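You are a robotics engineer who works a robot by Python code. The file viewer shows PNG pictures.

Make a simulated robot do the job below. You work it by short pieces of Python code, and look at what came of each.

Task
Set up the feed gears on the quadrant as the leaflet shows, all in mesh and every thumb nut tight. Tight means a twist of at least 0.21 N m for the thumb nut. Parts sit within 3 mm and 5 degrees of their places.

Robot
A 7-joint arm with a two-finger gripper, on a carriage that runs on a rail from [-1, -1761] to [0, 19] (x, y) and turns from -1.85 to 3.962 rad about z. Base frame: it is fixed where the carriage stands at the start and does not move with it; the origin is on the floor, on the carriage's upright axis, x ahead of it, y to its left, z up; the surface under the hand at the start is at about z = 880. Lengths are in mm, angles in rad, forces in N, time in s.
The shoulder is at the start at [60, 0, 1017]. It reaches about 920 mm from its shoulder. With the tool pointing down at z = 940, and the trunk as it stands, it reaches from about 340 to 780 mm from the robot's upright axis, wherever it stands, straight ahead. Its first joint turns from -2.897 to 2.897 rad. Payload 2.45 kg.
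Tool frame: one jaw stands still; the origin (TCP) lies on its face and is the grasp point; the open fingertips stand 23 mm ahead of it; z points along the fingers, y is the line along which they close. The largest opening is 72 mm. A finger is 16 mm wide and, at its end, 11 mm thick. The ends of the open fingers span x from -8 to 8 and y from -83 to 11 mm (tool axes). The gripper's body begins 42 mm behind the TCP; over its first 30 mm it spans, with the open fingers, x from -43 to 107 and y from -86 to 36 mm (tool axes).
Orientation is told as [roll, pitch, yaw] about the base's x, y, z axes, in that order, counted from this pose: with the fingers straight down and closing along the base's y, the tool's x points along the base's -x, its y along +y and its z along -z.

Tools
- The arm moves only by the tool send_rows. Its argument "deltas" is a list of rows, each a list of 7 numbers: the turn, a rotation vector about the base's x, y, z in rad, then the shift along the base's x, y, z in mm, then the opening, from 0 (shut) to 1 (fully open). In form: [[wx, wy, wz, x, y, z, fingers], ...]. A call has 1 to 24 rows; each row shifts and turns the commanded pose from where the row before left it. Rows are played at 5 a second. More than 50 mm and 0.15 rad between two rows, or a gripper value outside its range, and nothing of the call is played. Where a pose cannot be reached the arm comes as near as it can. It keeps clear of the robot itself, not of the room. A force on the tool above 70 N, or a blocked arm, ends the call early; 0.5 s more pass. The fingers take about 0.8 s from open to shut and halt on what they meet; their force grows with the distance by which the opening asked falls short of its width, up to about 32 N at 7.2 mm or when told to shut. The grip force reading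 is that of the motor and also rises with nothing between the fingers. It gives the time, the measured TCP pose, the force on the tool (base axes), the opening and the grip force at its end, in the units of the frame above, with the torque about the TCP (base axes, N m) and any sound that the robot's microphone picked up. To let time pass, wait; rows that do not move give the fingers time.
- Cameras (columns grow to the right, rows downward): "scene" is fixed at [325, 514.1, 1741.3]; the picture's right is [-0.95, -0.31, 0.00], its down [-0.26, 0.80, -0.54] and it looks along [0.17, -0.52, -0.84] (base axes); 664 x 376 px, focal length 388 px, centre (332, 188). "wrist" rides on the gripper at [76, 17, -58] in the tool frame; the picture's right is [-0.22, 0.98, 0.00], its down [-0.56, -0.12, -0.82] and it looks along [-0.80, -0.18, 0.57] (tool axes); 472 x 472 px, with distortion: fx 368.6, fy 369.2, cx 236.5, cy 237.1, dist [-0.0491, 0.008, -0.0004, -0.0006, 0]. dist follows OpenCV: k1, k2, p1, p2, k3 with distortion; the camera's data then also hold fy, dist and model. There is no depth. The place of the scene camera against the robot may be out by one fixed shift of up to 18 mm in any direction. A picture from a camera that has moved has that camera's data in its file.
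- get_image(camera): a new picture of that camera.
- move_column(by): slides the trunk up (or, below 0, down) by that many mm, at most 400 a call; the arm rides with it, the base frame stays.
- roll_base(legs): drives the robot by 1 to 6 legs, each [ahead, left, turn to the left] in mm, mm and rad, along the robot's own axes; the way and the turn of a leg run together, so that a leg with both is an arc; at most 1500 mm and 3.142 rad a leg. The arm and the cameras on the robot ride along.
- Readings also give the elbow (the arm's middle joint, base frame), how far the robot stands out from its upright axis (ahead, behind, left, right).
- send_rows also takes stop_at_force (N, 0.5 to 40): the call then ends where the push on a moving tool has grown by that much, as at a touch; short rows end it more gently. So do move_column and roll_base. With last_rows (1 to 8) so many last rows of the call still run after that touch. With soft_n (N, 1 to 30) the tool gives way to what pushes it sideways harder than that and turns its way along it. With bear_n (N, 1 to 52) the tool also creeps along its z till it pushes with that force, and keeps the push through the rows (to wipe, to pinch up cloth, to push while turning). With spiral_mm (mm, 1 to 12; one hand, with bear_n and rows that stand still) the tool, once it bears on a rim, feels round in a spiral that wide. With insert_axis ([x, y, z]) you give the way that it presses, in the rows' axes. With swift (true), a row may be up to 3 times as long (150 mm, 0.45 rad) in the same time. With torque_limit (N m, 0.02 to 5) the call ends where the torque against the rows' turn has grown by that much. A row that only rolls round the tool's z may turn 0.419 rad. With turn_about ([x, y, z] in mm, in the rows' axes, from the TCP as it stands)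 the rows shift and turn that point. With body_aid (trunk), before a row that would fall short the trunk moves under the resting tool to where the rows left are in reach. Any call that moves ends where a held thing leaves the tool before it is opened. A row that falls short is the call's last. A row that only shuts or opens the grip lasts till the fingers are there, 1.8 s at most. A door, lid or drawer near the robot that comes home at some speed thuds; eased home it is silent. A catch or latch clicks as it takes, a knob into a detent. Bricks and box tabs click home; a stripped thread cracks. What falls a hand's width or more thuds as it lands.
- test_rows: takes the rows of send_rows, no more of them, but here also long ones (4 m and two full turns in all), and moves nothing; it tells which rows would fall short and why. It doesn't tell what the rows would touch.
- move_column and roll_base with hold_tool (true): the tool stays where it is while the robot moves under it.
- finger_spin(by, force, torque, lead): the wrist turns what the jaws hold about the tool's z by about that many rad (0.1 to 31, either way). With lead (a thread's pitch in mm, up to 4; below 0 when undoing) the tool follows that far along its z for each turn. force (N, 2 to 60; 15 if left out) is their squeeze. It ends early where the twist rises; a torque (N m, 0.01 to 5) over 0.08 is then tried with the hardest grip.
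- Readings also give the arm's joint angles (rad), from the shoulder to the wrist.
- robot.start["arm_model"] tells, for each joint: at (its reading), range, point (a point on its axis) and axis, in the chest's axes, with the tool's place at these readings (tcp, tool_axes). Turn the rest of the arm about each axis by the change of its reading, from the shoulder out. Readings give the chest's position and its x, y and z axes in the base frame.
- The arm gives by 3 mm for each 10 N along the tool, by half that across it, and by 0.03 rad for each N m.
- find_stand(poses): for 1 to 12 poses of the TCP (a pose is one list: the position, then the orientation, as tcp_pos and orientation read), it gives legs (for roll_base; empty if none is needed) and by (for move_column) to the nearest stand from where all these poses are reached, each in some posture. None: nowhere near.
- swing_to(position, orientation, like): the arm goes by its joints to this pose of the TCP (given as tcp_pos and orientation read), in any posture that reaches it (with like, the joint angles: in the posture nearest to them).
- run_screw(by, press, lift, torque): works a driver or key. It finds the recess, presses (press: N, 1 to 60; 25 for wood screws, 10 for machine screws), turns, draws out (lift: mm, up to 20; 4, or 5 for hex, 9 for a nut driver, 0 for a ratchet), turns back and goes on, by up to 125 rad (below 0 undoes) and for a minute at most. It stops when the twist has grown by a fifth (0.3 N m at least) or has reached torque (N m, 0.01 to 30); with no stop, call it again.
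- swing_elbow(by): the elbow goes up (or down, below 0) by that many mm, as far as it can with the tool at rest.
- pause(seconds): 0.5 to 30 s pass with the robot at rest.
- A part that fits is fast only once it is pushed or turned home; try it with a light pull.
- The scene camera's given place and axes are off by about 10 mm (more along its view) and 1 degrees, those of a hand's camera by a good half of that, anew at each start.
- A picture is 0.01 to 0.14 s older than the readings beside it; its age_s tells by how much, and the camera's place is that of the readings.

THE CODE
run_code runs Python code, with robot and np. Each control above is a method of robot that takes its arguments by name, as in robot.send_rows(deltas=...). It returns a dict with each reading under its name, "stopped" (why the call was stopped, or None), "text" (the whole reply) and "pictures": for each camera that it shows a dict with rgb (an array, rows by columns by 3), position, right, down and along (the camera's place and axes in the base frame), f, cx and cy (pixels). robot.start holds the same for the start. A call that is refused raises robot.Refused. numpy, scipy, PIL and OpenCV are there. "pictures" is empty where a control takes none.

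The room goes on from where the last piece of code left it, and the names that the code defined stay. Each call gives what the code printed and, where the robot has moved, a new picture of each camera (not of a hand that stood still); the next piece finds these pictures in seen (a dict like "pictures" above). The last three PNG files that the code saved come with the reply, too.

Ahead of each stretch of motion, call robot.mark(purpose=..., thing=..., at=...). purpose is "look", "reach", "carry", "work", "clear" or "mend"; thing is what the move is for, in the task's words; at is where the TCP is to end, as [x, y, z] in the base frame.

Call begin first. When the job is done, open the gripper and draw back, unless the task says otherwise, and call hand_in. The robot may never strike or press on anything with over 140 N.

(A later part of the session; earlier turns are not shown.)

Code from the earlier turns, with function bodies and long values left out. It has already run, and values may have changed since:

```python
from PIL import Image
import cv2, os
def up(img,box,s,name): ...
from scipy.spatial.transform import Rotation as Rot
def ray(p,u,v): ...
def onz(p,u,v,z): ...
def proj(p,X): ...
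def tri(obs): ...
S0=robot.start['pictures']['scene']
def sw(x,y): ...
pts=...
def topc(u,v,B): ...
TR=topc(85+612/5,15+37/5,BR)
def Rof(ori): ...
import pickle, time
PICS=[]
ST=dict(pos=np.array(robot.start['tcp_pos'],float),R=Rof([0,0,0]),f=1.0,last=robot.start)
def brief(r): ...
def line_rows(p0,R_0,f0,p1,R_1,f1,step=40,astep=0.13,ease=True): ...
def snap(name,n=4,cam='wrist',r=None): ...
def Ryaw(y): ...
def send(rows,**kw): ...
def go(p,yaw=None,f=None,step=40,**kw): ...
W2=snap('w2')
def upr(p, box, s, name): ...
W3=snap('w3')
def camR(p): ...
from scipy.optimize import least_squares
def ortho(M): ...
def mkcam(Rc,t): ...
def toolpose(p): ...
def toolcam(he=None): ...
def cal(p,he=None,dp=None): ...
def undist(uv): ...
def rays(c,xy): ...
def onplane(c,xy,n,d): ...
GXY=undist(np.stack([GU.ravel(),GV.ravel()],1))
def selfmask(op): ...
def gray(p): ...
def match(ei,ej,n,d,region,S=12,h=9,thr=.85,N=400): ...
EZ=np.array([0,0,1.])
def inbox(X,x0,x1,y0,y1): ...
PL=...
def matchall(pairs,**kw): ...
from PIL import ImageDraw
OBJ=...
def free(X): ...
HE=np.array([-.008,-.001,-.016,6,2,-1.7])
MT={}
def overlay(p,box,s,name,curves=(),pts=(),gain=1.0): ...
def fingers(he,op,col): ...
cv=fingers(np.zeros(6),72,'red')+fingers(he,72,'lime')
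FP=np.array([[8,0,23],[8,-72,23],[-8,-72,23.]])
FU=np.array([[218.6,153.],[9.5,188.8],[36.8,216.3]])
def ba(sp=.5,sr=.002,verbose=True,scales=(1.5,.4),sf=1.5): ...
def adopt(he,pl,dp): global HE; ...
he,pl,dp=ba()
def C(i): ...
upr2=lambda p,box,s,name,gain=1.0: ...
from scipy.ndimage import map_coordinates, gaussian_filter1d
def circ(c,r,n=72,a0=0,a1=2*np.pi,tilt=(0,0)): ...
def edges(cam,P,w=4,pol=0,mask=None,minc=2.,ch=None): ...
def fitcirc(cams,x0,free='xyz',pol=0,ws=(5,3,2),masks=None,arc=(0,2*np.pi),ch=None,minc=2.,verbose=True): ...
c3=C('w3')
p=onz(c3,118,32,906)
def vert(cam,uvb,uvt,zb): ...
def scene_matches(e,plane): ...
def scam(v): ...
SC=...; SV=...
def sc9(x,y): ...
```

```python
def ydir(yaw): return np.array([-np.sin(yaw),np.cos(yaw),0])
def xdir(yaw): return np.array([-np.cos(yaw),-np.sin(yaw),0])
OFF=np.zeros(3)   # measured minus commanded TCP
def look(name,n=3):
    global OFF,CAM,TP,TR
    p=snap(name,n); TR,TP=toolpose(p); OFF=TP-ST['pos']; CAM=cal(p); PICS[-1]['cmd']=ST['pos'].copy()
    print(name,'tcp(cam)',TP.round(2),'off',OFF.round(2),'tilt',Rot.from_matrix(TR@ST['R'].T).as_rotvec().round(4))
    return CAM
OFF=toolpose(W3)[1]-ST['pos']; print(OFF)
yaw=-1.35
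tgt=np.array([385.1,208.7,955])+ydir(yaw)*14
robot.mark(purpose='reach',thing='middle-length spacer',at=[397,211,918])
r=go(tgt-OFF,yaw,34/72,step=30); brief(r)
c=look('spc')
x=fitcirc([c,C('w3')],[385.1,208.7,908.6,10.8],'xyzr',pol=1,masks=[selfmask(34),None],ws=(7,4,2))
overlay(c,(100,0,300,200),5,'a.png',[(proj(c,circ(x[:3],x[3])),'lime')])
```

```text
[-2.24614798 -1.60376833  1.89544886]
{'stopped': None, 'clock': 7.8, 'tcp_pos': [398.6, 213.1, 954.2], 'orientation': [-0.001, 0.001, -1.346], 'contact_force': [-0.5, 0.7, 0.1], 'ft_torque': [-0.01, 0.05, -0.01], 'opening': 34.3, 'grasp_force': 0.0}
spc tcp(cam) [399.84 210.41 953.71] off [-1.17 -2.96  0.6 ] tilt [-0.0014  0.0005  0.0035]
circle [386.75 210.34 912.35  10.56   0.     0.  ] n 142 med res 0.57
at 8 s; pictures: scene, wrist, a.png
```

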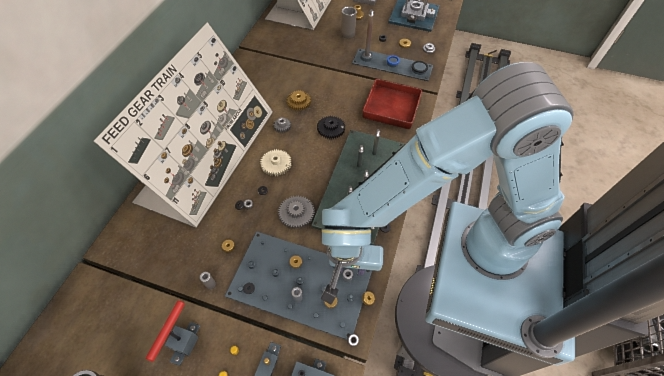

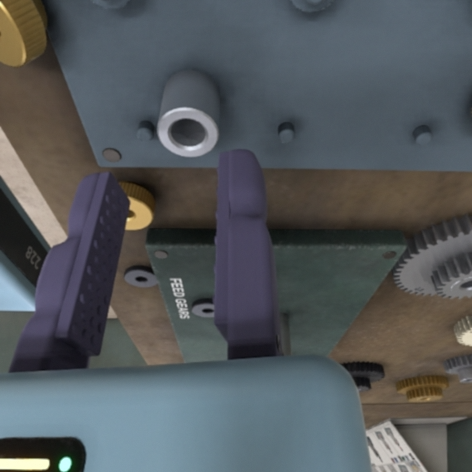

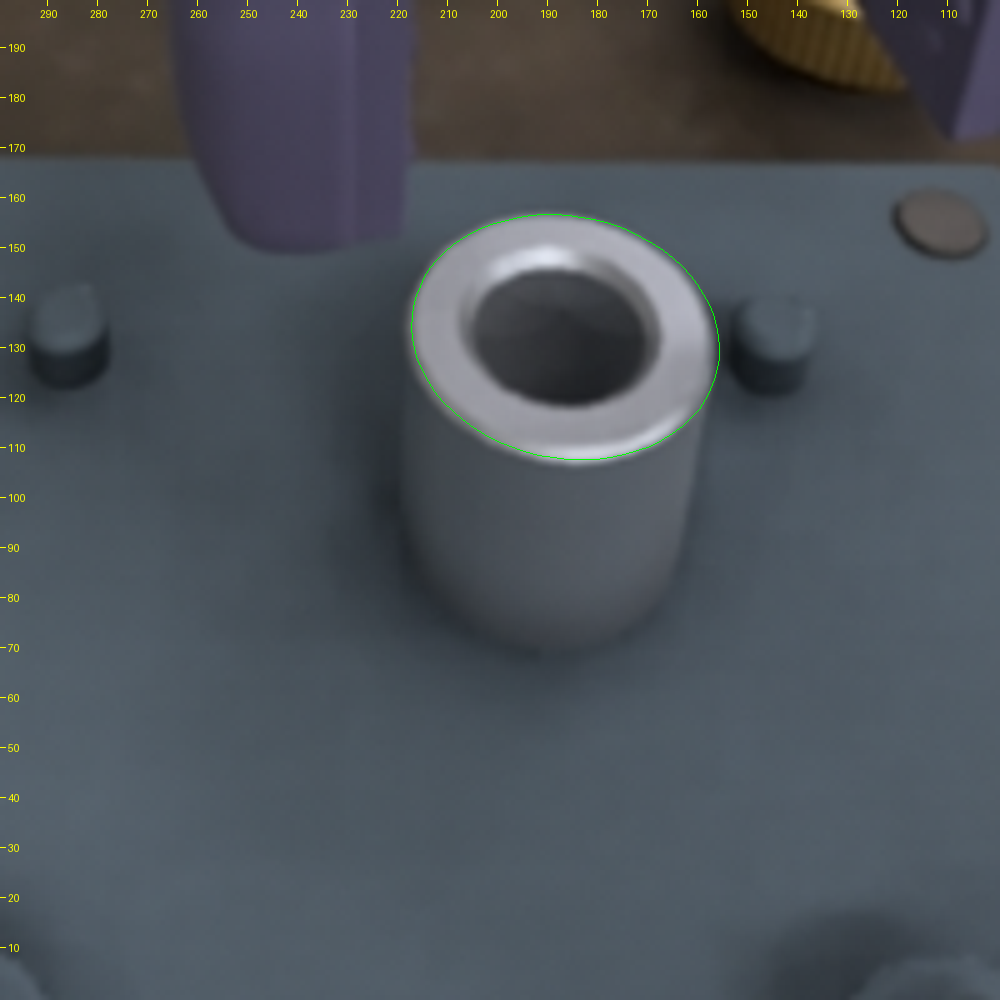

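```python
from scipy.sparse import lil_matrix
def prior(e):
    Rt,t=toolpose(e['pic']); return np.r_[Rot.from_matrix(Rof(e['ori'])@Rt.T).as_rotvec(),e['pos']-t]/2
_cal=cal
def match(ei,ej,n,d,region,S=8,h=9,thr=.7,N=300):
    ci,cj=cal(ei['pic'],dp=ei.get('dp',prior(ei))),cal(ej['pic'],dp=ej.get('dp',prior(ej)))
    X,t=onplane(ci,GXY,n,d); 
    Y=X-cj['position']; zz=Y@cj['along']
    ok=(t>0)&(t<600)&(zz>20)&(zz<600)&(np.abs(Y@cj['right']/zz)<.66)&(np.abs(Y@cj['down']/zz)<.66)&(t>zz*.55)&(t<zz*2.2)
    if ok.sum()<500: return np.zeros((0,4))
    ok[ok]=region(X[ok])
    if ok.sum()<500: return np.zeros((0,4))
    uv=proj(cj,X).astype(np.float32)
    mx,my=uv[:,0].reshape(472,472),uv[:,1].reshape(472,472)
    gi=gray(ei['pic']);gj=cv2.remap(gray(ej['pic']),mx,my,cv2.INTER_CUBIC)
    mi=ei.get('mask',selfmask(ei['op'])); mj=cv2.remap(ej.get('mask',selfmask(ej['op'])),mx,my,cv2.INTER_NEAREST)
    m=((mi>0)&(mj>0)).astype(np.uint8)
    m=cv2.erode(m,np.ones((2*h+3,2*h+3),np.uint8))*ok.reshape(472,472).astype(np.uint8); b=h+S+1; m[:b]=0;m[-b:]=0;m[:,:b]=0;m[:,-b:]=0
    if m.sum()<50: return np.zeros((0,4))
    hp=lambda g: cv2.GaussianBlur(g,(0,0),.9)-cv2.GaussianBlur(g,(0,0),5)
    gi,gj=hp(gi),hp(gj)
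    cs=cv2.goodFeaturesToTrack(gi,N,1e-4,10,mask=m,blockSize=7)
    out=[]
    for c in ([] if cs is None else cs[:,0].astype(int)):
        u,v=c; T=gi[v-h:v+h+1,u-h:u+h+1]; I=gj[v-h-S:v+h+S+1,u-h-S:u+h+S+1]
        Cc=cv2.matchTemplate(I,T,cv2.TM_CCOEFF_NORMED); y,x=np.unravel_index(Cc.argmax(),Cc.shape)
        if Cc[y,x]<thr or x in(0,2*S) or y in(0,2*S): continue
        g=np.array([Cc[y,x+1]-Cc[y,x-1],Cc[y+1,x]-Cc[y-1,x]])/2
        hxy=(Cc[y+1,x+1]+Cc[y-1,x-1]-Cc[y+1,x-1]-Cc[y-1,x+1])/4
        H=np.array([[Cc[y,x+1]+Cc[y,x-1]-2*Cc[y,x],hxy],[hxy,Cc[y+1,x]+Cc[y-1,x]-2*Cc[y,x]]])
        if np.linalg.eigvalsh(H).max()>-.03: continue
        s=-np.linalg.solve(H,g)
        if np.abs(s).max()>1: continue
        out.append([u,v,u+x-S+s[0],v+y-S+s[1]])
    out=np.array(out).reshape(-1,4)
    if len(out): out[:,2:]=proj(cj,onplane(ci,undist(out[:,2:]),n,d)[0])
    return out
def ba(var=None,glob=True,sp=.55,sr=.0018,verbose=True,scales=(1.5,.35),sf=1.5,iters=8):
    n=len(PICS); var=list(range(n)) if var is None else list(var)
    keys=[k for k in MT if k[0] in var or k[1] in var]; U={k:undist(MT[k][:,:2]) for k in keys}
    pri=np.array([prior(e) for e in PICS]); dp=np.array([e.get('dp',pri[i]) for i,e in enumerate(PICS)])
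    c0=np.array([830,0,1000.]); c0=c0-PL['leaf'][0]*(PL['leaf'][0]@c0-PL['leaf'][1])
    def planes(g):
        nn=PL['leaf'][0]+g[9]*np.array([0,1,0])+g[10]*np.array([.47,0,.88]); nn/=np.linalg.norm(nn)
        return {'table':(EZ,g[6]),'quad':(EZ,g[7]),'blue':(EZ,g[8]),'leaf':(nn,nn@c0+g[11])}
    g=np.r_[HE,PL['table'][1],PL['quad'][1],PL['blue'][1],0,0,0]
    col={i:12+6*j for j,i in enumerate(var)}; N=12+6*len(var)
    eg=np.r_[[1e-5]*3,[1e-3]*6,1e-5,1e-5,1e-3]; ed=eg[:6]
    def gpri(g): return np.r_[g[:3]/.015,g[3:6]/5,(g[6]-880)/3,(g[7]-892)/5,(g[8]-884)/5,g[9:11]/.05,g[11]/10,(proj(toolcam(g[:6]),FP)-FU).ravel()/sf,EXTRA(g)]
    wp=np.r_[[1/sr]*3,[1/sp]*3]
    for sc in scales:
      for it in range(iters):
        A=np.zeros((N,N));b=np.zeros(N); used=sorted({k[0] for k in keys}|{k[1] for k in keys})
        cs={i:cal(PICS[i]['pic'],g[:6],dp[i]) for i in used}; pl=planes(g)
        cd={i:[cal(PICS[i]['pic'],g[:6],dp[i]+np.eye(6)[m]*ed[m]) for m in range(6)] for i in used if i in col}
        if glob:
            cg=[{i:cal(PICS[i]['pic'],g[:6]+np.eye(6)[m]*ed[m],dp[i]) for i in used} for m in range(6)]; pg=[planes(g+np.eye(12)[m]*eg[m]) for m in range(6,12)]
        errs=[]
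        for k in keys:
            i,j,pn=k; f=lambda a,b_,p:(proj(b_,onplane(a,U[k],*p[pn])[0])-MT[k][:,2:]).ravel()
            e=f(cs[i],cs[j],pl); J=[];ix=[]
            if glob:
                J+=[(f(cg[m][i],cg[m][j],pl)-e)/eg[m] for m in range(6)]+[(f(cs[i],cs[j],pg[m])-e)/eg[6+m] for m in range(6)]; ix+=list(range(12))
            if i in col: J+=[(f(cd[i][m],cs[j],pl)-e)/ed[m] for m in range(6)]; ix+=list(range(col[i],col[i]+6))
            if j in col: J+=[(f(cs[i],cd[j][m],pl)-e)/ed[m] for m in range(6)]; ix+=list(range(col[j],col[j]+6))
            J=np.array(J).T; e2=np.sum(e.reshape(-1,2)**2,1); errs.append(np.sqrt(e2)); w=np.repeat(1/(1+e2/sc**2),2)/.6**2
            A[np.ix_(ix,ix)]+=J.T@(J*w[:,None]); b[ix]+=J.T@(w*e)
        for i in var:
            s=slice(col[i],col[i]+6); A[s,s]+=np.diag(wp**2); b[s]+=wp**2*(dp[i]-pri[i])
        if glob:
            e=gpri(g); J=np.array([(gpri(g+np.eye(12)[m]*eg[m])-e)/eg[m] for m in range(12)]).T; A[:12,:12]+=J.T@J; b[:12]+=J.T@e
        else: A[:12,:12]=np.eye(12)
        dx=-np.linalg.solve(A,b); g=g+dx[:12]
        for i in var: dp[i]+=dx[col[i]:col[i]+6]
        if np.abs(dx).max()<.01: break
    sd=np.sqrt(np.diag(np.linalg.inv(A))); e=np.concatenate(errs) if errs else np.array([9.])
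    if verbose:
        if glob: print('he',g[:6].round(4),'sd',sd[:6].round(4),'\nplanes',g[6:9].round(2),sd[6:9].round(2),'finger res',(proj(toolcam(g[:6]),FP)-FU).round(1).ravel())
        for i in var[-12:]:
            t=toolpose(PICS[i]['pic'])[1]+dp[i,3:]
            print(' ',PICS[i]['name'],'tcp',t.round(2),'-prior',(dp[i]-pri[i])[3:].round(2),'sd',sd[col[i]+3:col[i]+6].round(2),'-cmd',(t-PICS[i].get('cmd',t)).round(2))
        print('  matches',len(e),'inl',(e<1).mean().round(2),'med',np.median(e).round(2))
    adopt(g[:6],planes(g),dp)
EXTRA=lambda g:np.zeros(0)
PICS[1]['cmd']=np.array([665,10,1150.]);PICS[2]['cmd']=np.array([540,215,1090.]);PICS[3]['cmd']=np.array([440,215,1030.]);PICS[0]['cmd']=np.array([477.5,-244.7,1187.7])
BLUEOBJ=[(385,205,18),(510,214,20),(476,287,20),(403,274,20),(586,306,16)]
def freeof(X,L):
    ok=np.ones(len(X),bool)
    for x,y,rr in L: ok&=np.hypot(X[:,0]-x,X[:,1]-y)>rr+6
    return ok
PL['blue'][2]=lambda X:inbox(X,338,628,170,335)&freeof(X,BLUEOBJ)
t0=time.time()
matchall([(i,j) for i in range(5) for j in range(5) if i!=j]); print({k:len(v) for k,v in MT.items()},time.time()-t0)
ba(); print(time.time()-t0)
x=fitcirc([C('spc'),C('w3')],[385.1,208.7,908.6,10.8],'xyzr',pol=1,masks=[selfmask(34),None],ws=(7,4,2))
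print(tri([(SC,*sw(631,816)),(C('spc'),*proj(C('spc'),x[:3])[0]),(C('w3'),*proj(C('w3'),x[:3])[0])]))
for rr in(10.5,10.75,11): fitcirc([C('spc')],[*x[:3],rr],'xyz',pol=1,masks=[selfmask(34)])
```

```text
{(0, 1, 'table'): 4, (0, 1, 'leaf'): 76, (0, 2, 'table'): 49, (0, 2, 'leaf'): 7, (0, 3, 'table'): 46, (0, 3, 'leaf'): 2, (1, 0, 'table'): 25, (1, 0, 'leaf'): 104, (1, 2, 'table'): 6, (1, 2, 'leaf'): 113, (1, 3, 'table'): 8, (1, 3, 'leaf'): 2, (2, 0, 'table'): 12, (2, 0, 'leaf'): 7, (2, 1, 'leaf'): 72, (2, 3, 'table'): 74, (2, 3, 'quad'): 17, (3, 0, 'table'): 11, (3, 0, 'leaf'): 2, (3, 1, 'leaf'): 2, (3, 2, 'table'): 61, (3, 2, 'quad'): 10, (0, 4, 'table'): 33, (2, 4, 'table'): 42, (2, 4, 'quad'): 42, (3, 4, 'table'): 62, (3, 4, 'quad'): 26, (3, 4, 'blue'): 6, (4, 0, 'table'): 4, (4, 2, 'table'): 26, (4, 2, 'quad'): 25, (4, 3, 'table'): 67, (4, 3, 'quad'): 18, (4, 3, 'blue'): 7} 7.151789903640747
he [-0.0073 -0.0026 -0.0177  4.9456  3.449  -1.5349] sd [0.0012 0.0012 0.0018 0.4584 0.5084 0.5612] 
planes [878.38 892.29 888.34] [0.76 0.76 0.83] finger res [-1.2  0.2 -0.6 -0.6  1.6  0.7]
  start tcp [ 477.33 -245.3  1188.53] -prior [-0.07 -0.18  0.5 ] sd [0.48 0.5  0.45] -cmd [-0.17 -0.6   0.83]
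  leaf tcp [ 663.13   10.58 1150.87] -prior [-0.1   0.56 -0.06] sd [0.43 0.4  0.35] -cmd [-1.87  0.58  0.87]
  w2 tcp [ 537.27  214.07 1090.59] -prior [-0.58 -0.69 -0.31] sd [0.35 0.35 0.32] -cmd [-2.73 -0.93  0.59]
  w3 tcp [ 438.83  213.88 1032.04] -prior [1.   0.43 0.24] sd [0.35 0.33 0.32] -cmd [-1.17 -1.12  2.04]
  spc tcp [398.97 211.64 953.58] -prior [-0.25 -0.12 -0.37] sd [0.38 0.35 0.32] -cmd [-2.04 -1.73  0.48]
  matches 1068 inl 0.96 med 0.13
7.657463073730469
circle [385.64 208.12 907.82  10.93   0.     0.  ] n 143 med res 0.21
(array([385.46598775, 208.05645317, 907.52318615]), [0.32, 0.21, 0.12])
circle [386.37 212.   912.58  10.5    0.     0.  ] n 71 med res 0.16
circle [386.03 210.01 910.16  10.75   0.     0.  ] n 71 med res 0.16
circle [385.69 208.03 907.75  11.     0.     0.  ] n 71 med res 0.16
at 8 s; pictures: none, as the robot has not moved
```

```python
def reloc(name,nref=5,glob=False):
    global OFF,CAM,TP,TR
    i=len(PICS)-1; e=PICS[i]; e['dp']=prior(e); ci=cal(e['pic'])
    f0=onz(ci,236,170,885)
    sc=[np.linalg.norm(onz(cal(q['pic']),236,170,885)-f0)+.5*np.linalg.norm(q['pic']['position']-e['pic']['position'])+q.get('pen',0) for q in PICS[:i]]
    js=np.argsort(sc)[:nref]
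    matchall([(i,j) for j in js]+[(j,i) for j in js[:2]]); ba(None if glob else [i],glob=glob)
    CAM=C(i); Rt,t=toolpose(e['pic']); TR=Rot.from_rotvec(e['dp'][:3]).as_matrix()@Rt; TP=t+e['dp'][3:]; OFF=TP-ST['pos']
    return CAM
def look(name,n=3,glob=False,held=None):
    p=snap(name,n); e=PICS[-1]; e['cmd']=ST['pos'].copy(); e['cmdR']=ST['R'].copy()
    if held:
        m=selfmask(e['op']); rr,z0,z1=held; cy=-e['op']/2
        cv2.fillPoly(m,[cv2.convexHull(proj(toolcam(),np.r_[circ([0,cy,z0],rr+2),circ([0,cy,z1],rr+2)]).astype(np.int32))],0); e['mask']=m
    c=reloc(name,glob=glob); print('  tilt vs cmd',Rot.from_matrix(TR@ST['R'].T).as_rotvec().round(4)); return c
def mask(): return PICS[-1].get('mask',selfmask(PICS[-1]['op']))
def intool(X): return (np.asarray(X)-TP)@TR
c=C('spc'); print('bottom front',onz(c,190,69.5,888.3), 'peg',vert(c,(145,127),(144.3,134.5),888.3))
e=PICS[-1]; Rt,t=toolpose(e['pic']); TR=Rot.from_rotvec(e['dp'][:3]).as_matrix()@Rt; TP=t+e['dp'][3:]; OFF=TP-ST['pos']
def path(wps,step=40,astep=.13):
    # wps: list of (pos(cmd), yaw, f, step); polyline -> rows
    rows=[];p,R,f=ST['pos'].copy(),ST['R'],ST['f']
    for w in wps:
        R1=R if w[1] is None else Ryaw(w[1]); f1=f if w[2] is None else w[2]
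        rows+=line_rows(p,R,f,w[0],R1,f1,w[3] if len(w)>3 else step,astep,ease=False); p,R,f=np.array(w[0],float),R1,f1
    return rows
g=np.array([385.6,208.1,896.5+23])+ydir(yaw)*12-OFF
r=send(path([(g+[0,0,14],None,31/72,20),(g,None,None,8)])); brief(r)
r=send([[0,0,0,0,0,0,12/72]]); brief(r)
```

```text
bottom front [386.25602724 221.10292442 888.3       ] peg (array([365.44074019, 195.10337047, 888.3       ]), array([365.78013255, 194.98568987, 892.93181609]))
{'stopped': None, 'clock': 8.9, 'tcp_pos': [398.7, 211.0, 920.2], 'orientation': [-0.001, 0.001, -1.346], 'contact_force': [0.2, 0.1, 0.3], 'ft_torque': [0.01, 0.0, -0.01], 'opening': 31.0, 'grasp_force': 0.0}
{'stopped': None, 'clock': 9.7, 'tcp_pos': [398.7, 211.0, 920.2], 'orientation': [-0.001, 0.001, -1.346], 'contact_force': [0.0, -0.3, -0.5], 'ft_torque': [0.01, 0.04, 0.02], 'opening': 20.7, 'grasp_force': 27.3}
at 10 s; pictures: scene, wrist
```

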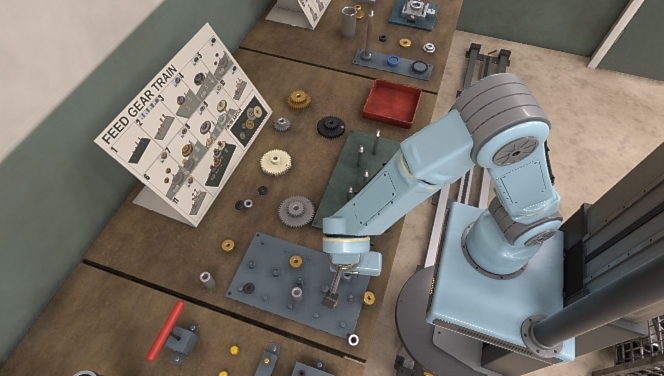

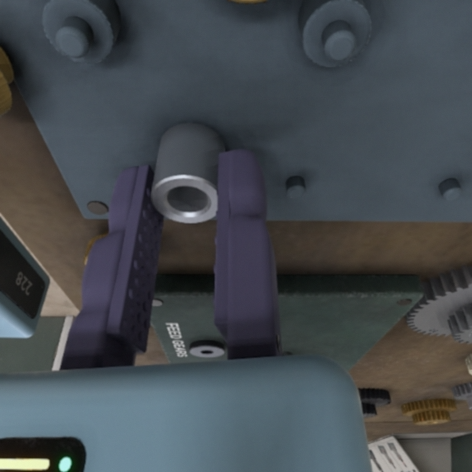

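```python
def incam(p):
    c=toolcam(); c['rgb']=p['rgb']; return c
def fmask(op):
    m=np.full((472,472),255,np.uint8)
    cv2.fillPoly(m,[np.array([[0,368],[212,355],[216,150],[262,144],[275,230],[290,350],[345,352],[372,400],[375,472],[0,472]])],0)
    box=np.array([[8,y,z] for y in(-op+.3,-op-14) for z in(24,-25)])
    cv2.fillPoly(m,[cv2.convexHull(proj(toolcam(),box).astype(np.int32))],0); return m
c=look('spc_grip',held=(11,10,34))
tc=incam(PICS[-1]['pic'])
xh=fitcirc([tc],[0,-10.5,11.7,11],'xyz',pol=1,masks=[fmask(20.7)])
xh2=fitcirc([tc],[0,-10.5,11.7,11],'xy',pol=1,masks=[fmask(20.7)])
print('world',TP+TR@xh[:3])
overlay(tc,(120,100,260,250),7,'a.png',[(proj(tc,circ(xh[:3],11)),'lime'),(proj(tc,circ(xh[:3]+[0,0,20],11)),'red'),(proj(tc,circ(xh[:3]+[0,0,22],11)),'cyan')],gain=1.4)
```

```text
spc_grip tcp [398.37 210.73 921.06] -prior [ 0.08 -0.2   0.94] sd [0.06 0.07 0.06] -cmd [-0.98 -1.73  2.04]
  matches 344 inl 0.86 med 0.27
  tilt vs cmd [-0.0002  0.0011  0.0048]
circle [  0.75 -10.93  12.58  11.     0.     0.  ] n 54 med res 0.18
circle [  1.66 -10.41  11.7   11.     0.     0.  ] n 55 med res 0.19
world [387.52854588 209.01374375 908.49784746]
at 10 s; pictures: a.png
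```

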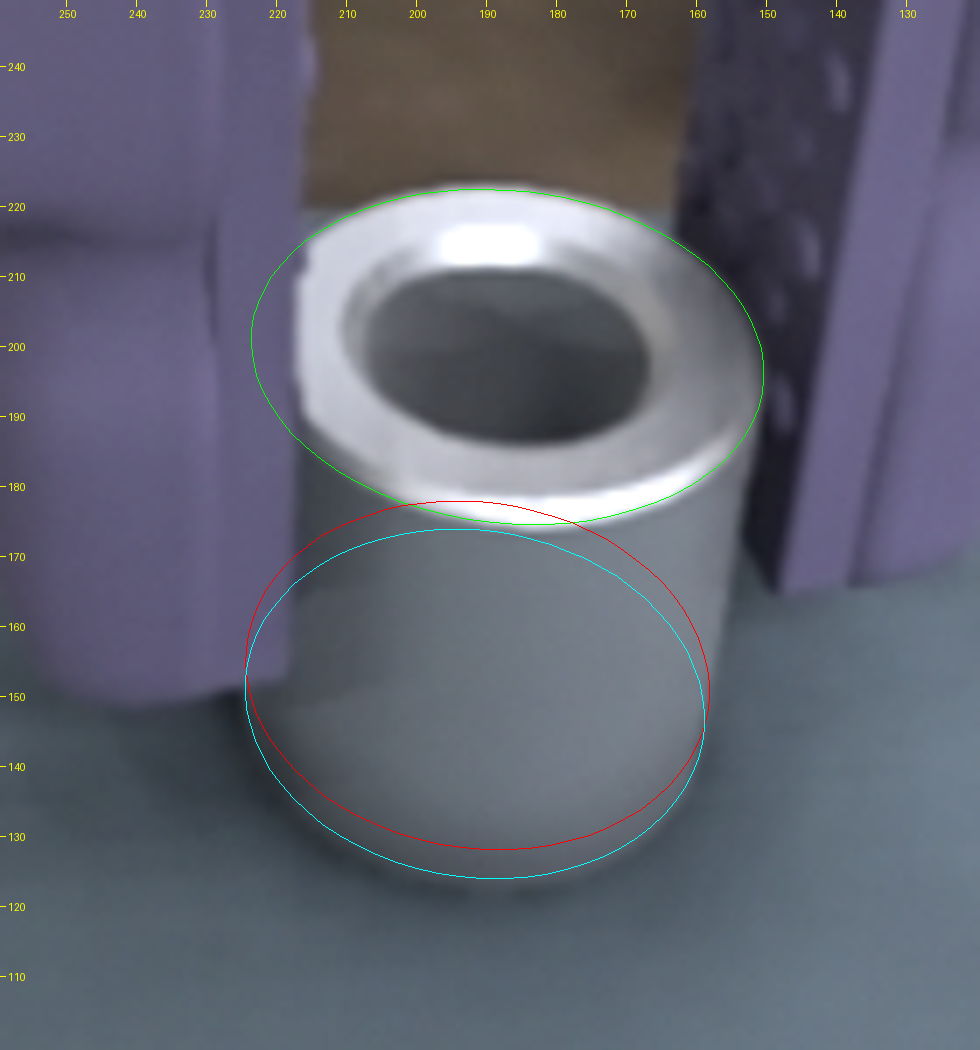

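```python
def cyaw(): return float(np.arctan2(-ST['R'][1,0],-ST['R'][0,0]))
def arcrows(p1,yaw1=None,f1=None,h0=60,h1=15,step=42,astep=.135,pre=None,fspan=(.15,.8),yspan=(.1,.92),via=None):
    # pre: list of straight waypoints (cmd pos, f) run first; then a Bezier that leaves upward and arrives downward
    rows=[];p0=ST['pos'].copy();f0=ST['f'];R_0=ST['R']
    for q,f in (pre or []):
        f=f0 if f is None else f; rows.append([0,0,0,*(np.array(q)-p0),f]); p0=np.array(q,float); f0=f
    p1=np.array(p1,float); f1=f0 if f1 is None else f1
    w=np.zeros(3) if yaw1 is None else Rot.from_matrix(Ryaw(yaw1)@R_0.T).as_rotvec()
    t=np.linspace(0,1,400)[:,None]; c1=p0+[0,0,h0]; c2=p1+[0,0,h1]
    P=(1-t)**3*p0+3*(1-t)**2*t*c1+3*(1-t)*t**2*c2+t**3*p1
    s=np.r_[0,np.cumsum(np.linalg.norm(np.diff(P,axis=0),axis=1))]; L=s[-1]
    a=np.clip((s/L-yspan[0])/(yspan[1]-yspan[0]),0,1); b=np.clip((s/L-fspan[0])/(fspan[1]-fspan[0]),0,1)
    cost=np.r_[0,np.cumsum(np.maximum(np.diff(s)/step,np.diff(a)*np.linalg.norm(w)/astep))]
    n=max(1,int(np.ceil(cost[-1]))); wt=np.ones(n+1); wt[0]=wt[-1]=.5; cs=np.cumsum(wt)/wt.sum()*cost[-1]
    pp,aa=p0,0
    for cc in cs:
        q=np.array([np.interp(cc,cost,P[:,k]) for k in range(3)]); an=np.interp(cc,cost,a)
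        rows.append([*(w*(an-aa)),*(q-pp),f0+(f1-f0)*np.interp(cc,cost,b)]); pp,aa=q,an
    return rows
def showrows(rows):
    print((ST['pos']+OFF+np.cumsum(np.array(rows)[:,3:6],0)).round(0).tolist())
STUD={1:np.array([413.9,63.6,947.4]),2:np.array([444.3,6.8,947.4]),3:np.array([418.1,-42.4,961.6]),4:np.array([450.6,-103.5,975]),5:np.array([422.5,-156,989])}
HOLD=np.array([.5,-11,35.])
def tcp_for(X,yaw,hold): return np.asarray(X,float)-Ryaw(yaw)@np.asarray(hold,float)
tgt=tcp_for(STUD[3]+[0,0,18],yaw,HOLD)
rows=arcrows(tgt-OFF,yaw,h0=120,h1=15); showrows(rows)
robot.mark(purpose='carry',thing='middle-length spacer',at=tcp_for([*STUD[3][:2],892],yaw,HOLD).tolist())
r=send(rows); brief(r)
c=look('h3',held=(11,10,37))
overlay(c,(120,30,280,240),5,'a.png',[(proj(c,circ(STUD[3],4)),'lime'),(proj(c,circ(STUD[3]-[0,0,19.5],6)),'lime'),(proj(c,circ([*STUD[3][:2],892.3],6)),'lime')],gain=1.3)
```

```text
[[399.0, 209.0, 940.0], [401.0, 190.0, 973.0], [405.0, 160.0, 995.0], [409.0, 126.0, 1009.0], [413.0, 89.0, 1018.0], [418.0, 52.0, 1022.0], [422.0, 14.0, 1024.0], [427.0, -23.0, 1021.0], [429.0, -40.0, 1015.0]]
{'stopped': None, 'clock': 12.0, 'tcp_pos': [427.2, -40.0, 1014.4], 'orientation': [-0.002, 0.0, -1.345], 'contact_force': [-0.3, 0.6, -0.5], 'ft_torque': [-0.01, 0.0, 0.01], 'opening': 20.7, 'grasp_force': 27.4}
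  h3 tcp [ 428.79  -40.84 1013.94] -prior [ 1.67 -0.22 -0.33] sd [0.25 0.19 0.24] -cmd [-1.13 -2.09  1.38]
  matches 145 inl 0.9 med 0.25
  tilt vs cmd [0.0016 0.0008 0.0055]
at 12 s; pictures: scene, wrist, a.png
```

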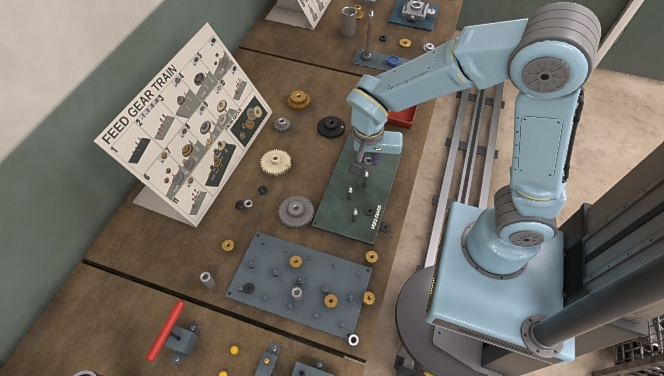

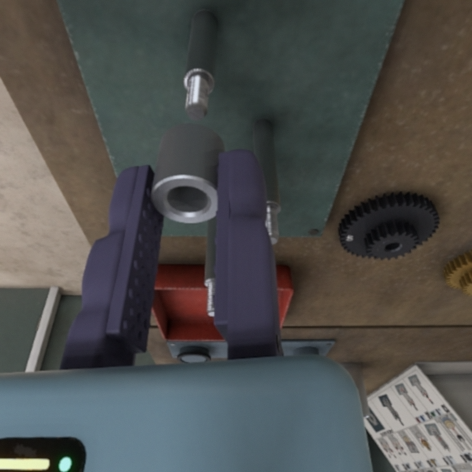

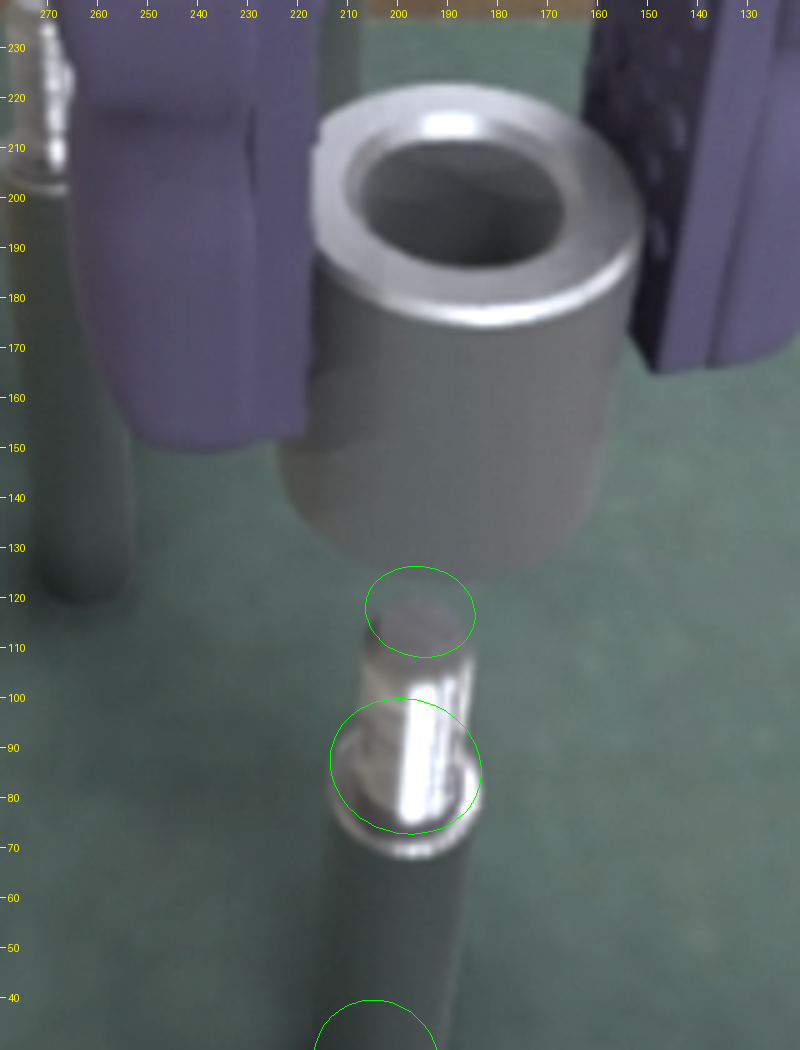

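```python
ba()
def refresh():
    global CAM,TP,TR,OFF
    e=PICS[-1]; CAM=C(len(PICS)-1); Rt,t=toolpose(e['pic']); TR=Rot.from_rotvec(e['dp'][:3]).as_matrix()@Rt; TP=t+e['dp'][3:]; OFF=TP-e['cmd']; return CAM
c=refresh(); c3=C('w3')
tip=tri([(c,196,113.5),(c3,205.4,328.3)]); sh=tri([(c,198.4,82),(c3,206.2,309.3)]); print(tip,sh)
print(intool(tip[0]),intool(sh[0]))
overlay(c,(160,0,240,130),8,'a.png',[(proj(c,circ(tip[0],3)),'lime'),(proj(c,circ(sh[0],6)),'lime'),(proj(c,circ([*sh[0][:2],PL['quad'][1]],6)),'lime')],gain=1.5)
overlay(c3,(180,240,230,340),10,'b.png',[(proj(c3,circ(tip[0],3)),'lime'),(proj(c3,circ(sh[0],6)),'lime'),(proj(c3,circ([*sh[0][:2],PL['quad'][1]],6)),'lime')],gain=1.3)
```

```text
he [-0.0074 -0.0028 -0.0158  5.5016  4.103  -2.1508] sd [0.0009 0.0009 0.0015 0.3988 0.4329 0.51  ] 
planes [878.96 892.93 888.86] [0.65 0.64 0.7 ] finger res [-2.4  0.5  0.2 -0.3  2.2  0.8]
  start tcp [ 476.97 -245.25 1188.6 ] -prior [-0.42 -0.13  0.56] sd [0.46 0.46 0.44] -cmd [-0.53 -0.55  0.9 ]
  leaf tcp [ 663.19   10.41 1150.84] -prior [-0.05  0.4  -0.09] sd [0.42 0.39 0.32] -cmd [-1.81  0.41  0.84]
  w2 tcp [ 537.28  213.95 1090.5 ] -prior [-0.57 -0.82 -0.4 ] sd [0.33 0.32 0.3 ] -cmd [-2.72 -1.05  0.5 ]
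  w3 tcp [ 438.56  214.04 1031.82] -prior [0.74 0.59 0.03] sd [0.28 0.27 0.28] -cmd [-1.44 -0.96  1.82]
  spc tcp [398.73 211.83 953.43] -prior [-0.49  0.07 -0.53] sd [0.29 0.28 0.26] -cmd [-2.28 -1.54  0.32]
  spc_grip tcp [398.12 210.92 920.94] -prior [-0.17 -0.01  0.82] sd [0.29 0.28 0.27] -cmd [-1.23 -1.54  1.92]
  h3 tcp [ 428.08  -40.72 1013.83] -prior [ 0.96 -0.1  -0.44] sd [0.4  0.35 0.31] -cmd [-1.85 -1.97  1.27]
  matches 1557 inl 0.93 med 0.17
(array([418.13551092, -39.46190709, 962.71374857]), [0.04, 0.04]) (array([418.05747125, -39.10052375, 943.34008621]), [0.16, 0.16])
[ 3.37218751 -9.34283039 51.12859944] [ 3.71184547 -9.31338477 70.50278967]
at 12 s; pictures: a.png, b.png
```

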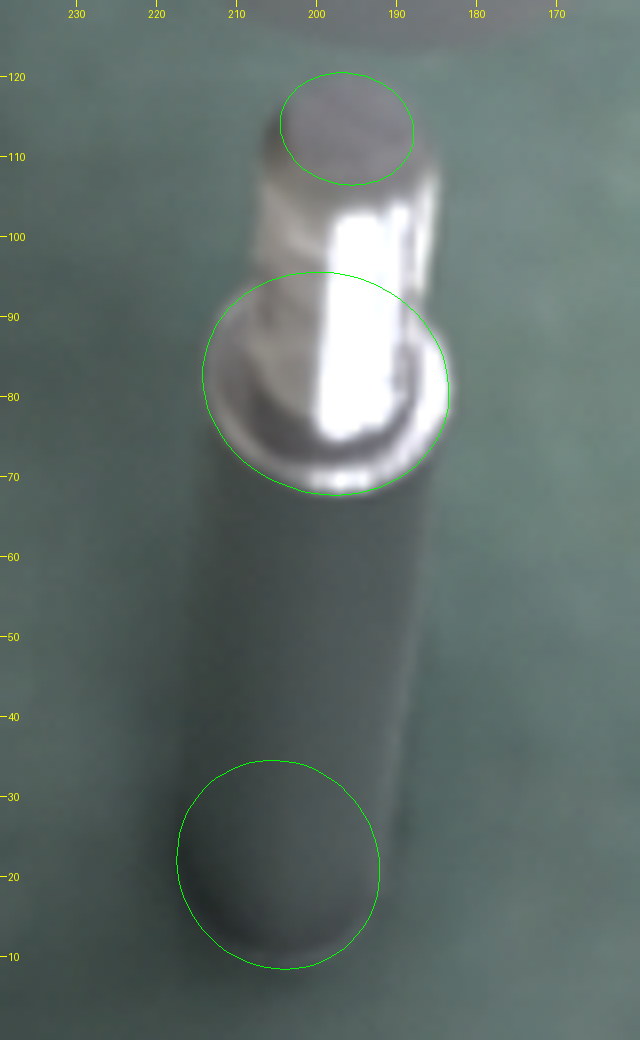

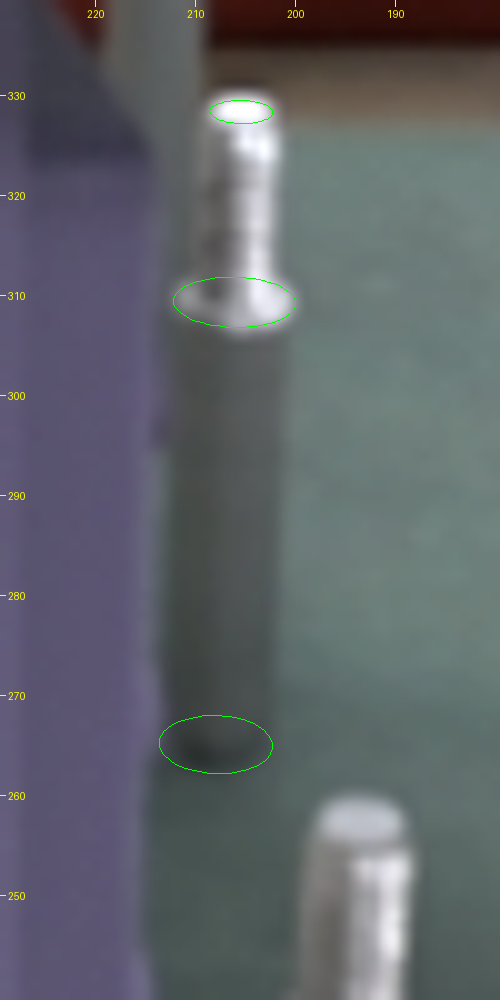

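```python
STUD[3]=np.array([418.1,-39.25,962.7])
xh=fitcirc([incam(PICS[-1]['pic'])],[1,-10.5,12,11],'xyz',pol=1,masks=[fmask(20.7)])
HOLD=xh[:3]+[0,0,22]
def mv(rows,**kw):
    p0=ST['pos'].copy(); r=send(rows,**kw)
    if r['stopped']:
        print('STOPPED:',r['stopped']); ST['pos']=np.array(r['tcp_pos'])-OFF
    print('t',r['clock'],'tcp',r['tcp_pos'],'aim',(ST['pos']+OFF).round(1),'ori',r['orientation'],'F',r['contact_force'],'T',r['ft_torque'],'op',r['opening'],'g',r['grasp_force'],{k:v for k,v in r.items() if 'sound' in k or 'heard' in k})
    return r
def insert(k,hold,zseat,over=.8,force=10,first=8,step=20,**kw):
    part=TP+TR@hold; d=np.r_[STUD[k][:2]-part[:2],0]; dz=zseat-over-part[2]; print('corr',d.round(2),'dz',round(dz,1))
    p=ST['pos']+d
    return mv(path([(p-[0,0,first],None,None,12),(p+[0,0,dz],None,None,step)]),stop_at_force=force,**kw)
r=insert(3,HOLD,PL['quad'][1]); print(r['text'])
```

```text
circle [  1.27 -10.48  12.04  11.     0.     0.  ] n 55 med res 0.16
corr [0.57 2.53 0.  ] dz -87.7
STOPPED: stopped in row 5: the force on the tool changed by as much as was asked; the commanded pose now lies on the row's line, as far along as the tool got
t 16.3 tcp [428.5, -36.2, 927.8] aim [428.5 -36.2 927.8] ori [-0.003, 0.001, -1.348] F [0.4, -0.7, 1.2] T [0.0, 0.02, 0.01] op 20.7 g 27.3 {}
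clock: 16.3
tcp_pos: [428.5, -36.2, 927.8]
orientation: [-0.003, 0.001, -1.348]
contact_force: [0.4, -0.7, 1.2]
ft_torque: [0.0, 0.02, 0.01]
opening: 20.7
grasp_force: 27.3
joint angles: [-0.094, 0.389, -0.234, 2.278, 0.04, 0.572, 0.915]
elbow: [247.8, 11.8, 1378.6]
joints allow a turn about the tool's z of: [4.363, -4.887]
trunk travel left (down, up): [-500.0, 90.0]
robot x, y, heading: [-4.3, 2.0, -0.001]
stands out: [488.0, 228.0, 229.0, 1971.0]
chest position: [0.5, -0.5, 1016.5]
chest axes: [[1.0, 0.0001, 0.0], [-0.0001, 1.0, 0.0], [0.0, 0.0, 1.0]]
stopped in row 5: the force on the tool changed by as much as was asked; the commanded pose now lies on the row's line, as far along as the tool got
at 16 s; pictures: scene, wrist
```

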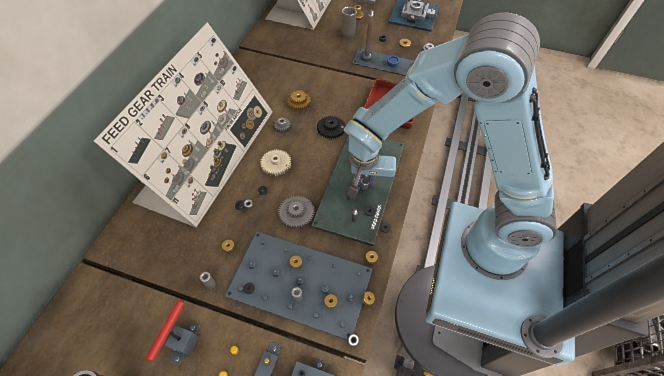

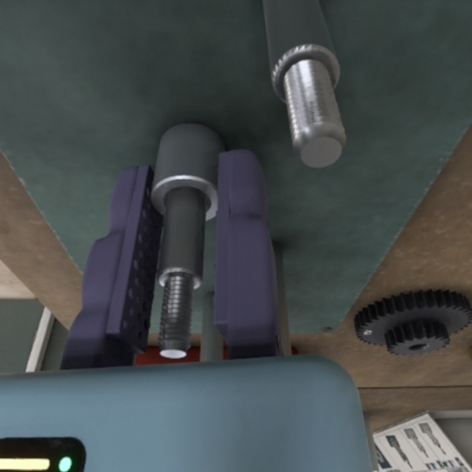

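```python
c=look('seat3',held=(11,-40,37))
print('spacer bottom',TP+TR@HOLD)
print('stud2',onz(c,321,151.5,948.7),onz(c,305,72,929.3))
print(tri([(c,321,151.5),(SC,*sc9(141,603))]))
robot.mark(purpose='clear',thing='middle-length spacer',at=(TP+[0,0,60]).tolist())
p=ST['pos']+ydir(yaw)*2.5
mv([[0,0,0,*(ydir(yaw)*.5),32/72],[0,0,0,*(ydir(yaw)*2),34/72],[0,0,0,0,0,22,34/72],[0,0,0,0,0,36,34/72]])
X=onz(SC,*sw(427,888),886+36); print(X)
tgt=X+[0,0,47]+ydir(yaw)*15
robot.mark(purpose='reach',thing='second-longest spacer',at=(X+[0,0,11]+ydir(yaw)*12).tolist())
rows=arcrows(tgt-OFF,yaw,h0=40,h1=30); showrows(rows)
r=mv(rows)
c=look('spb')
x=fitcirc([c],[*X,11],'xy',pol=1,masks=[mask()],ws=(10,5,2)); x2=fitcirc([c],x,'xyz',pol=1,masks=[mask()])
print(tri([(SC,*sw(427,888)),(c,*proj(c,x2[:3])[0])]))
overlay(c,(100,0,300,200),5,'a.png',[(proj(c,circ(x2[:3],11)),'lime'),(proj(c,circ(x2[:3]-[0,0,36],11)),'lime')],gain=1.2)
```

```text
seat3 tcp [428.69 -37.49 928.68] -prior [ 0.13 -0.38  0.22] sd [0.05 0.05 0.05] -cmd [-1.65 -3.26  2.15]
  matches 280 inl 0.91 med 0.3
  tilt vs cmd [-0.0011  0.0017  0.0044]
spacer bottom [418.13536283 -38.62890247 894.66590288]
stud2 [444.25697817  10.21862184 948.7       ] [444.00669211  11.14268042 929.3       ]
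(array([443.51122099,  10.81416753, 949.82801927]), [0.53, 0.53])
t 17.9 tcp [431.3, -38.1, 987.7] aim [431.1 -36.9 986.7] ori [-0.003, 0.001, -1.348] F [-0.1, -0.1, -0.3] T [-0.02, 0.03, 0.01] op 34.4 g 0.0 {}
[475.47087712 288.07286442 922.        ]
[[434.0, -23.0, 998.0], [440.0, 14.0, 1005.0], [447.0, 52.0, 1007.0], [454.0, 90.0, 1006.0], [461.0, 128.0, 1004.0], [467.0, 165.0, 1001.0], [474.0, 203.0, 996.0], [481.0, 240.0, 990.0], [488.0, 277.0, 980.0], [490.0, 291.0, 969.0]]
t 20.3 tcp [488.3, 291.5, 971.0] aim [490.1 291.4 969. ] ori [-0.003, -0.001, -1.348] F [-0.3, 0.4, 0.0] T [-0.04, 0.01, 0.0] op 34.4 g 0.0 {}
  spb tcp [489.88 290.95 971.28] -prior [ 1.51 -0.06  0.96] sd [0.23 0.26 0.24] -cmd [-1.88 -3.67  4.43]
  matches 95 inl 0.77 med 0.34
  tilt vs cmd [-0.0046  0.0015  0.0046]
circle [476.78 288.57 922.    11.     0.     0.  ] n 72 med res 0.11
circle [476.77 288.51 921.93  11.     0.     0.  ] n 72 med res 0.12
(array([476.18858254, 287.26838854, 919.97112678]), [0.41, 0.41])
at 20 s; pictures: scene, wrist, a.png
```

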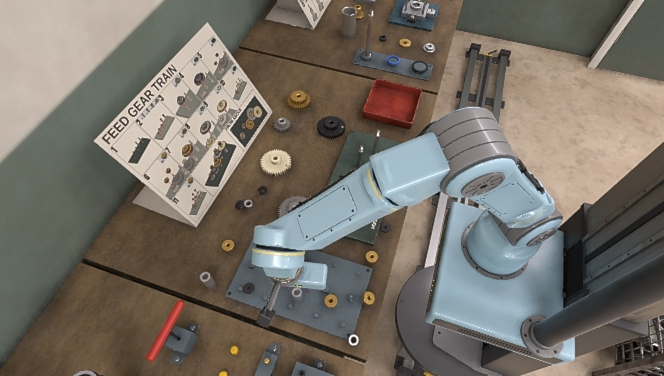

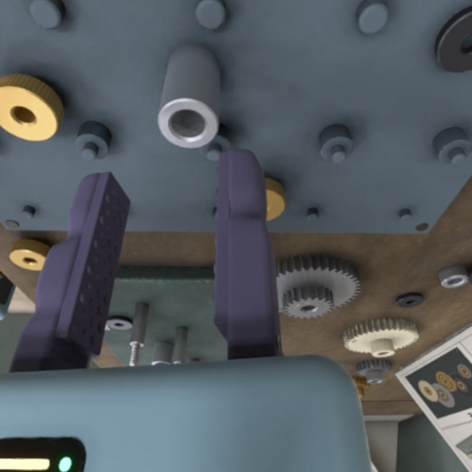

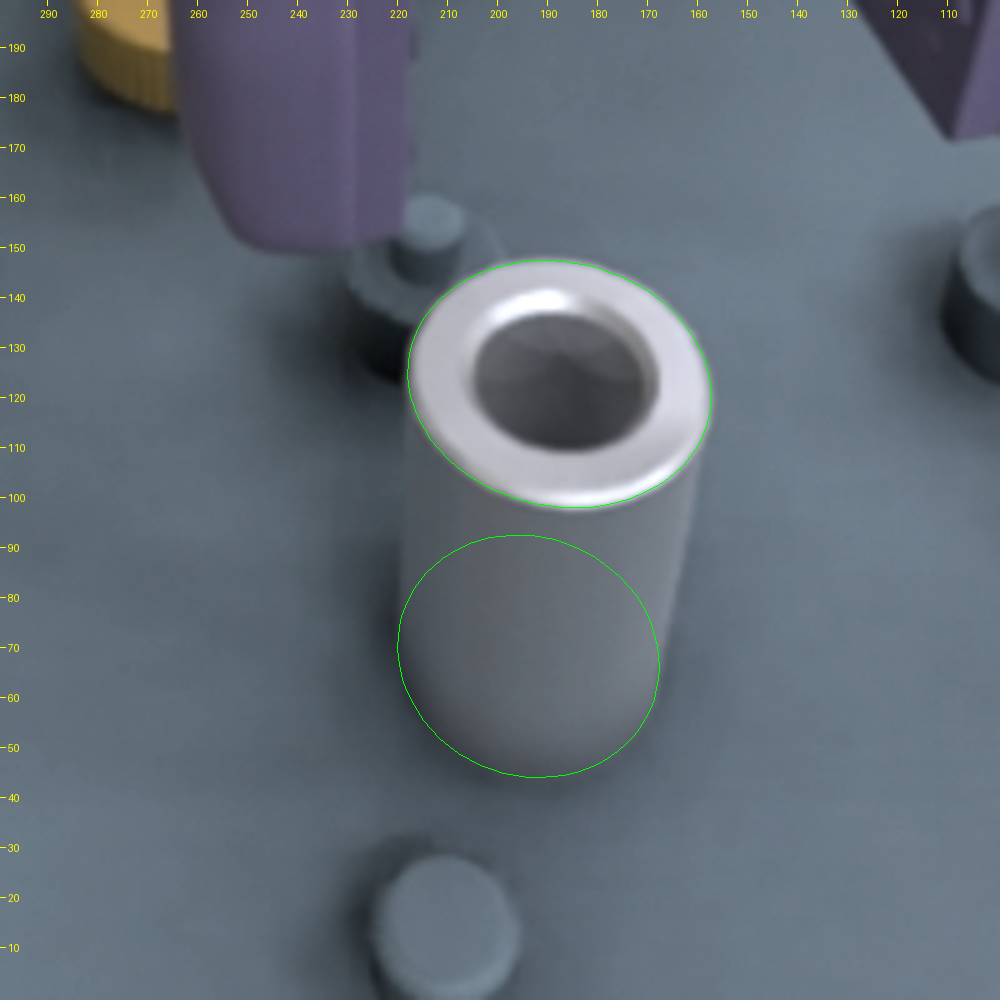

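```python
def pick(X,rad,ztip,yaw,op,gap=.8,squeeze=10,slow=14,**kw):
    g=np.array([X[0],X[1],ztip+23])+ydir(yaw)*(rad+gap)-OFF
    r=mv(path([(g+[0,0,slow],yaw,op/72,20),(g,None,None,8)]),**kw)
    if r['stopped']: return r
    return mv([[0,0,0,0,0,0,max(0,2*rad-squeeze)/72]])
r=pick(x2,11,x2[2]-13,yaw,31)
assert 19<r['opening']<22.5
STUD[2]=np.array([443.9,10.9,949.]);STUD[1]=np.array([414.1,66,949.]);STUD[4]=np.array([450.8,-100.8,976.7]);STUD[5]=np.array([422.5,-153.3,990.7])
HOLD=np.array([0,-10.5,46])
tgt=tcp_for(STUD[4]+[0,0,18],yaw,HOLD)
rows=arcrows(tgt-OFF,yaw,h0=150,h1=15); showrows(rows)
robot.mark(purpose='carry',thing='second-longest spacer',at=tcp_for([*STUD[4][:2],893],yaw,HOLD).tolist())
r=mv(rows)
c=look('h4',held=(11,8,48))
xh=fitcirc([incam(PICS[-1]['pic'])],[0,-10.5,10,11],'xyz',pol=1,masks=[fmask(20.7)],ws=(7,4,2))
def studcurves(c,S,col='lime'): return [(proj(c,circ(S,3)),col),(proj(c,circ(S-[0,0,19.4],6)),col),(proj(c,circ([*S[:2],893.3],6)),col)]
overlay(c,(140,0,260,230),5,'a.png',studcurves(c,STUD[4])+[(proj(toolcam(),circ(xh[:3],11)),'red'),(proj(toolcam(),circ(xh[:3]+[0,0,36],11)),'red')],gain=1.3)
```

```text
t 21.6 tcp [487.3, 291.6, 929.5] aim [488.3 291.1 931.9] ori [-0.003, 0.001, -1.348] F [0.2, -0.2, 0.6] T [0.02, 0.0, -0.01] op 31.1 g 0.0 {}
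t 22.3 tcp [487.3, 291.7, 929.2] aim [488.3 291.1 931.9] ori [-0.003, 0.001, -1.348] F [0.4, 0.6, 0.6] T [-0.02, -0.02, 0.02] op 21.0 g 26.9 {}
[[488.0, 289.0, 952.0], [487.0, 269.0, 987.0], [484.0, 237.0, 1011.0], [482.0, 200.0, 1027.0], [479.0, 161.0, 1038.0], [476.0, 121.0, 1045.0], [474.0, 81.0, 1050.0], [471.0, 41.0, 1052.0], [468.0, 1.0, 1052.0], [465.0, -40.0, 1051.0], [462.0, -80.0, 1047.0], [461.0, -99.0, 1041.0]]
t 25.2 tcp [462.9, -97.9, 1038.3] aim [ 461.   -98.5 1040.7] ori [-0.001, 0.001, -1.345] F [0.3, 0.9, -0.3] T [-0.03, -0.01, -0.02] op 21.0 g 27.2 {}
  h4 tcp [ 462.94  -99.21 1039.07] -prior [ 0.28 -0.48  0.93] sd [0.12 0.09 0.14] -cmd [ 0.01 -4.38  2.8 ]
  matches 439 inl 0.96 med 0.18
  tilt vs cmd [ 0.0002 -0.0003  0.0043]
circle [ -0.03 -10.19   5.95  11.     0.     0.  ] n 52 med res 0.15
at 25 s; pictures: scene, wrist, a.png
```

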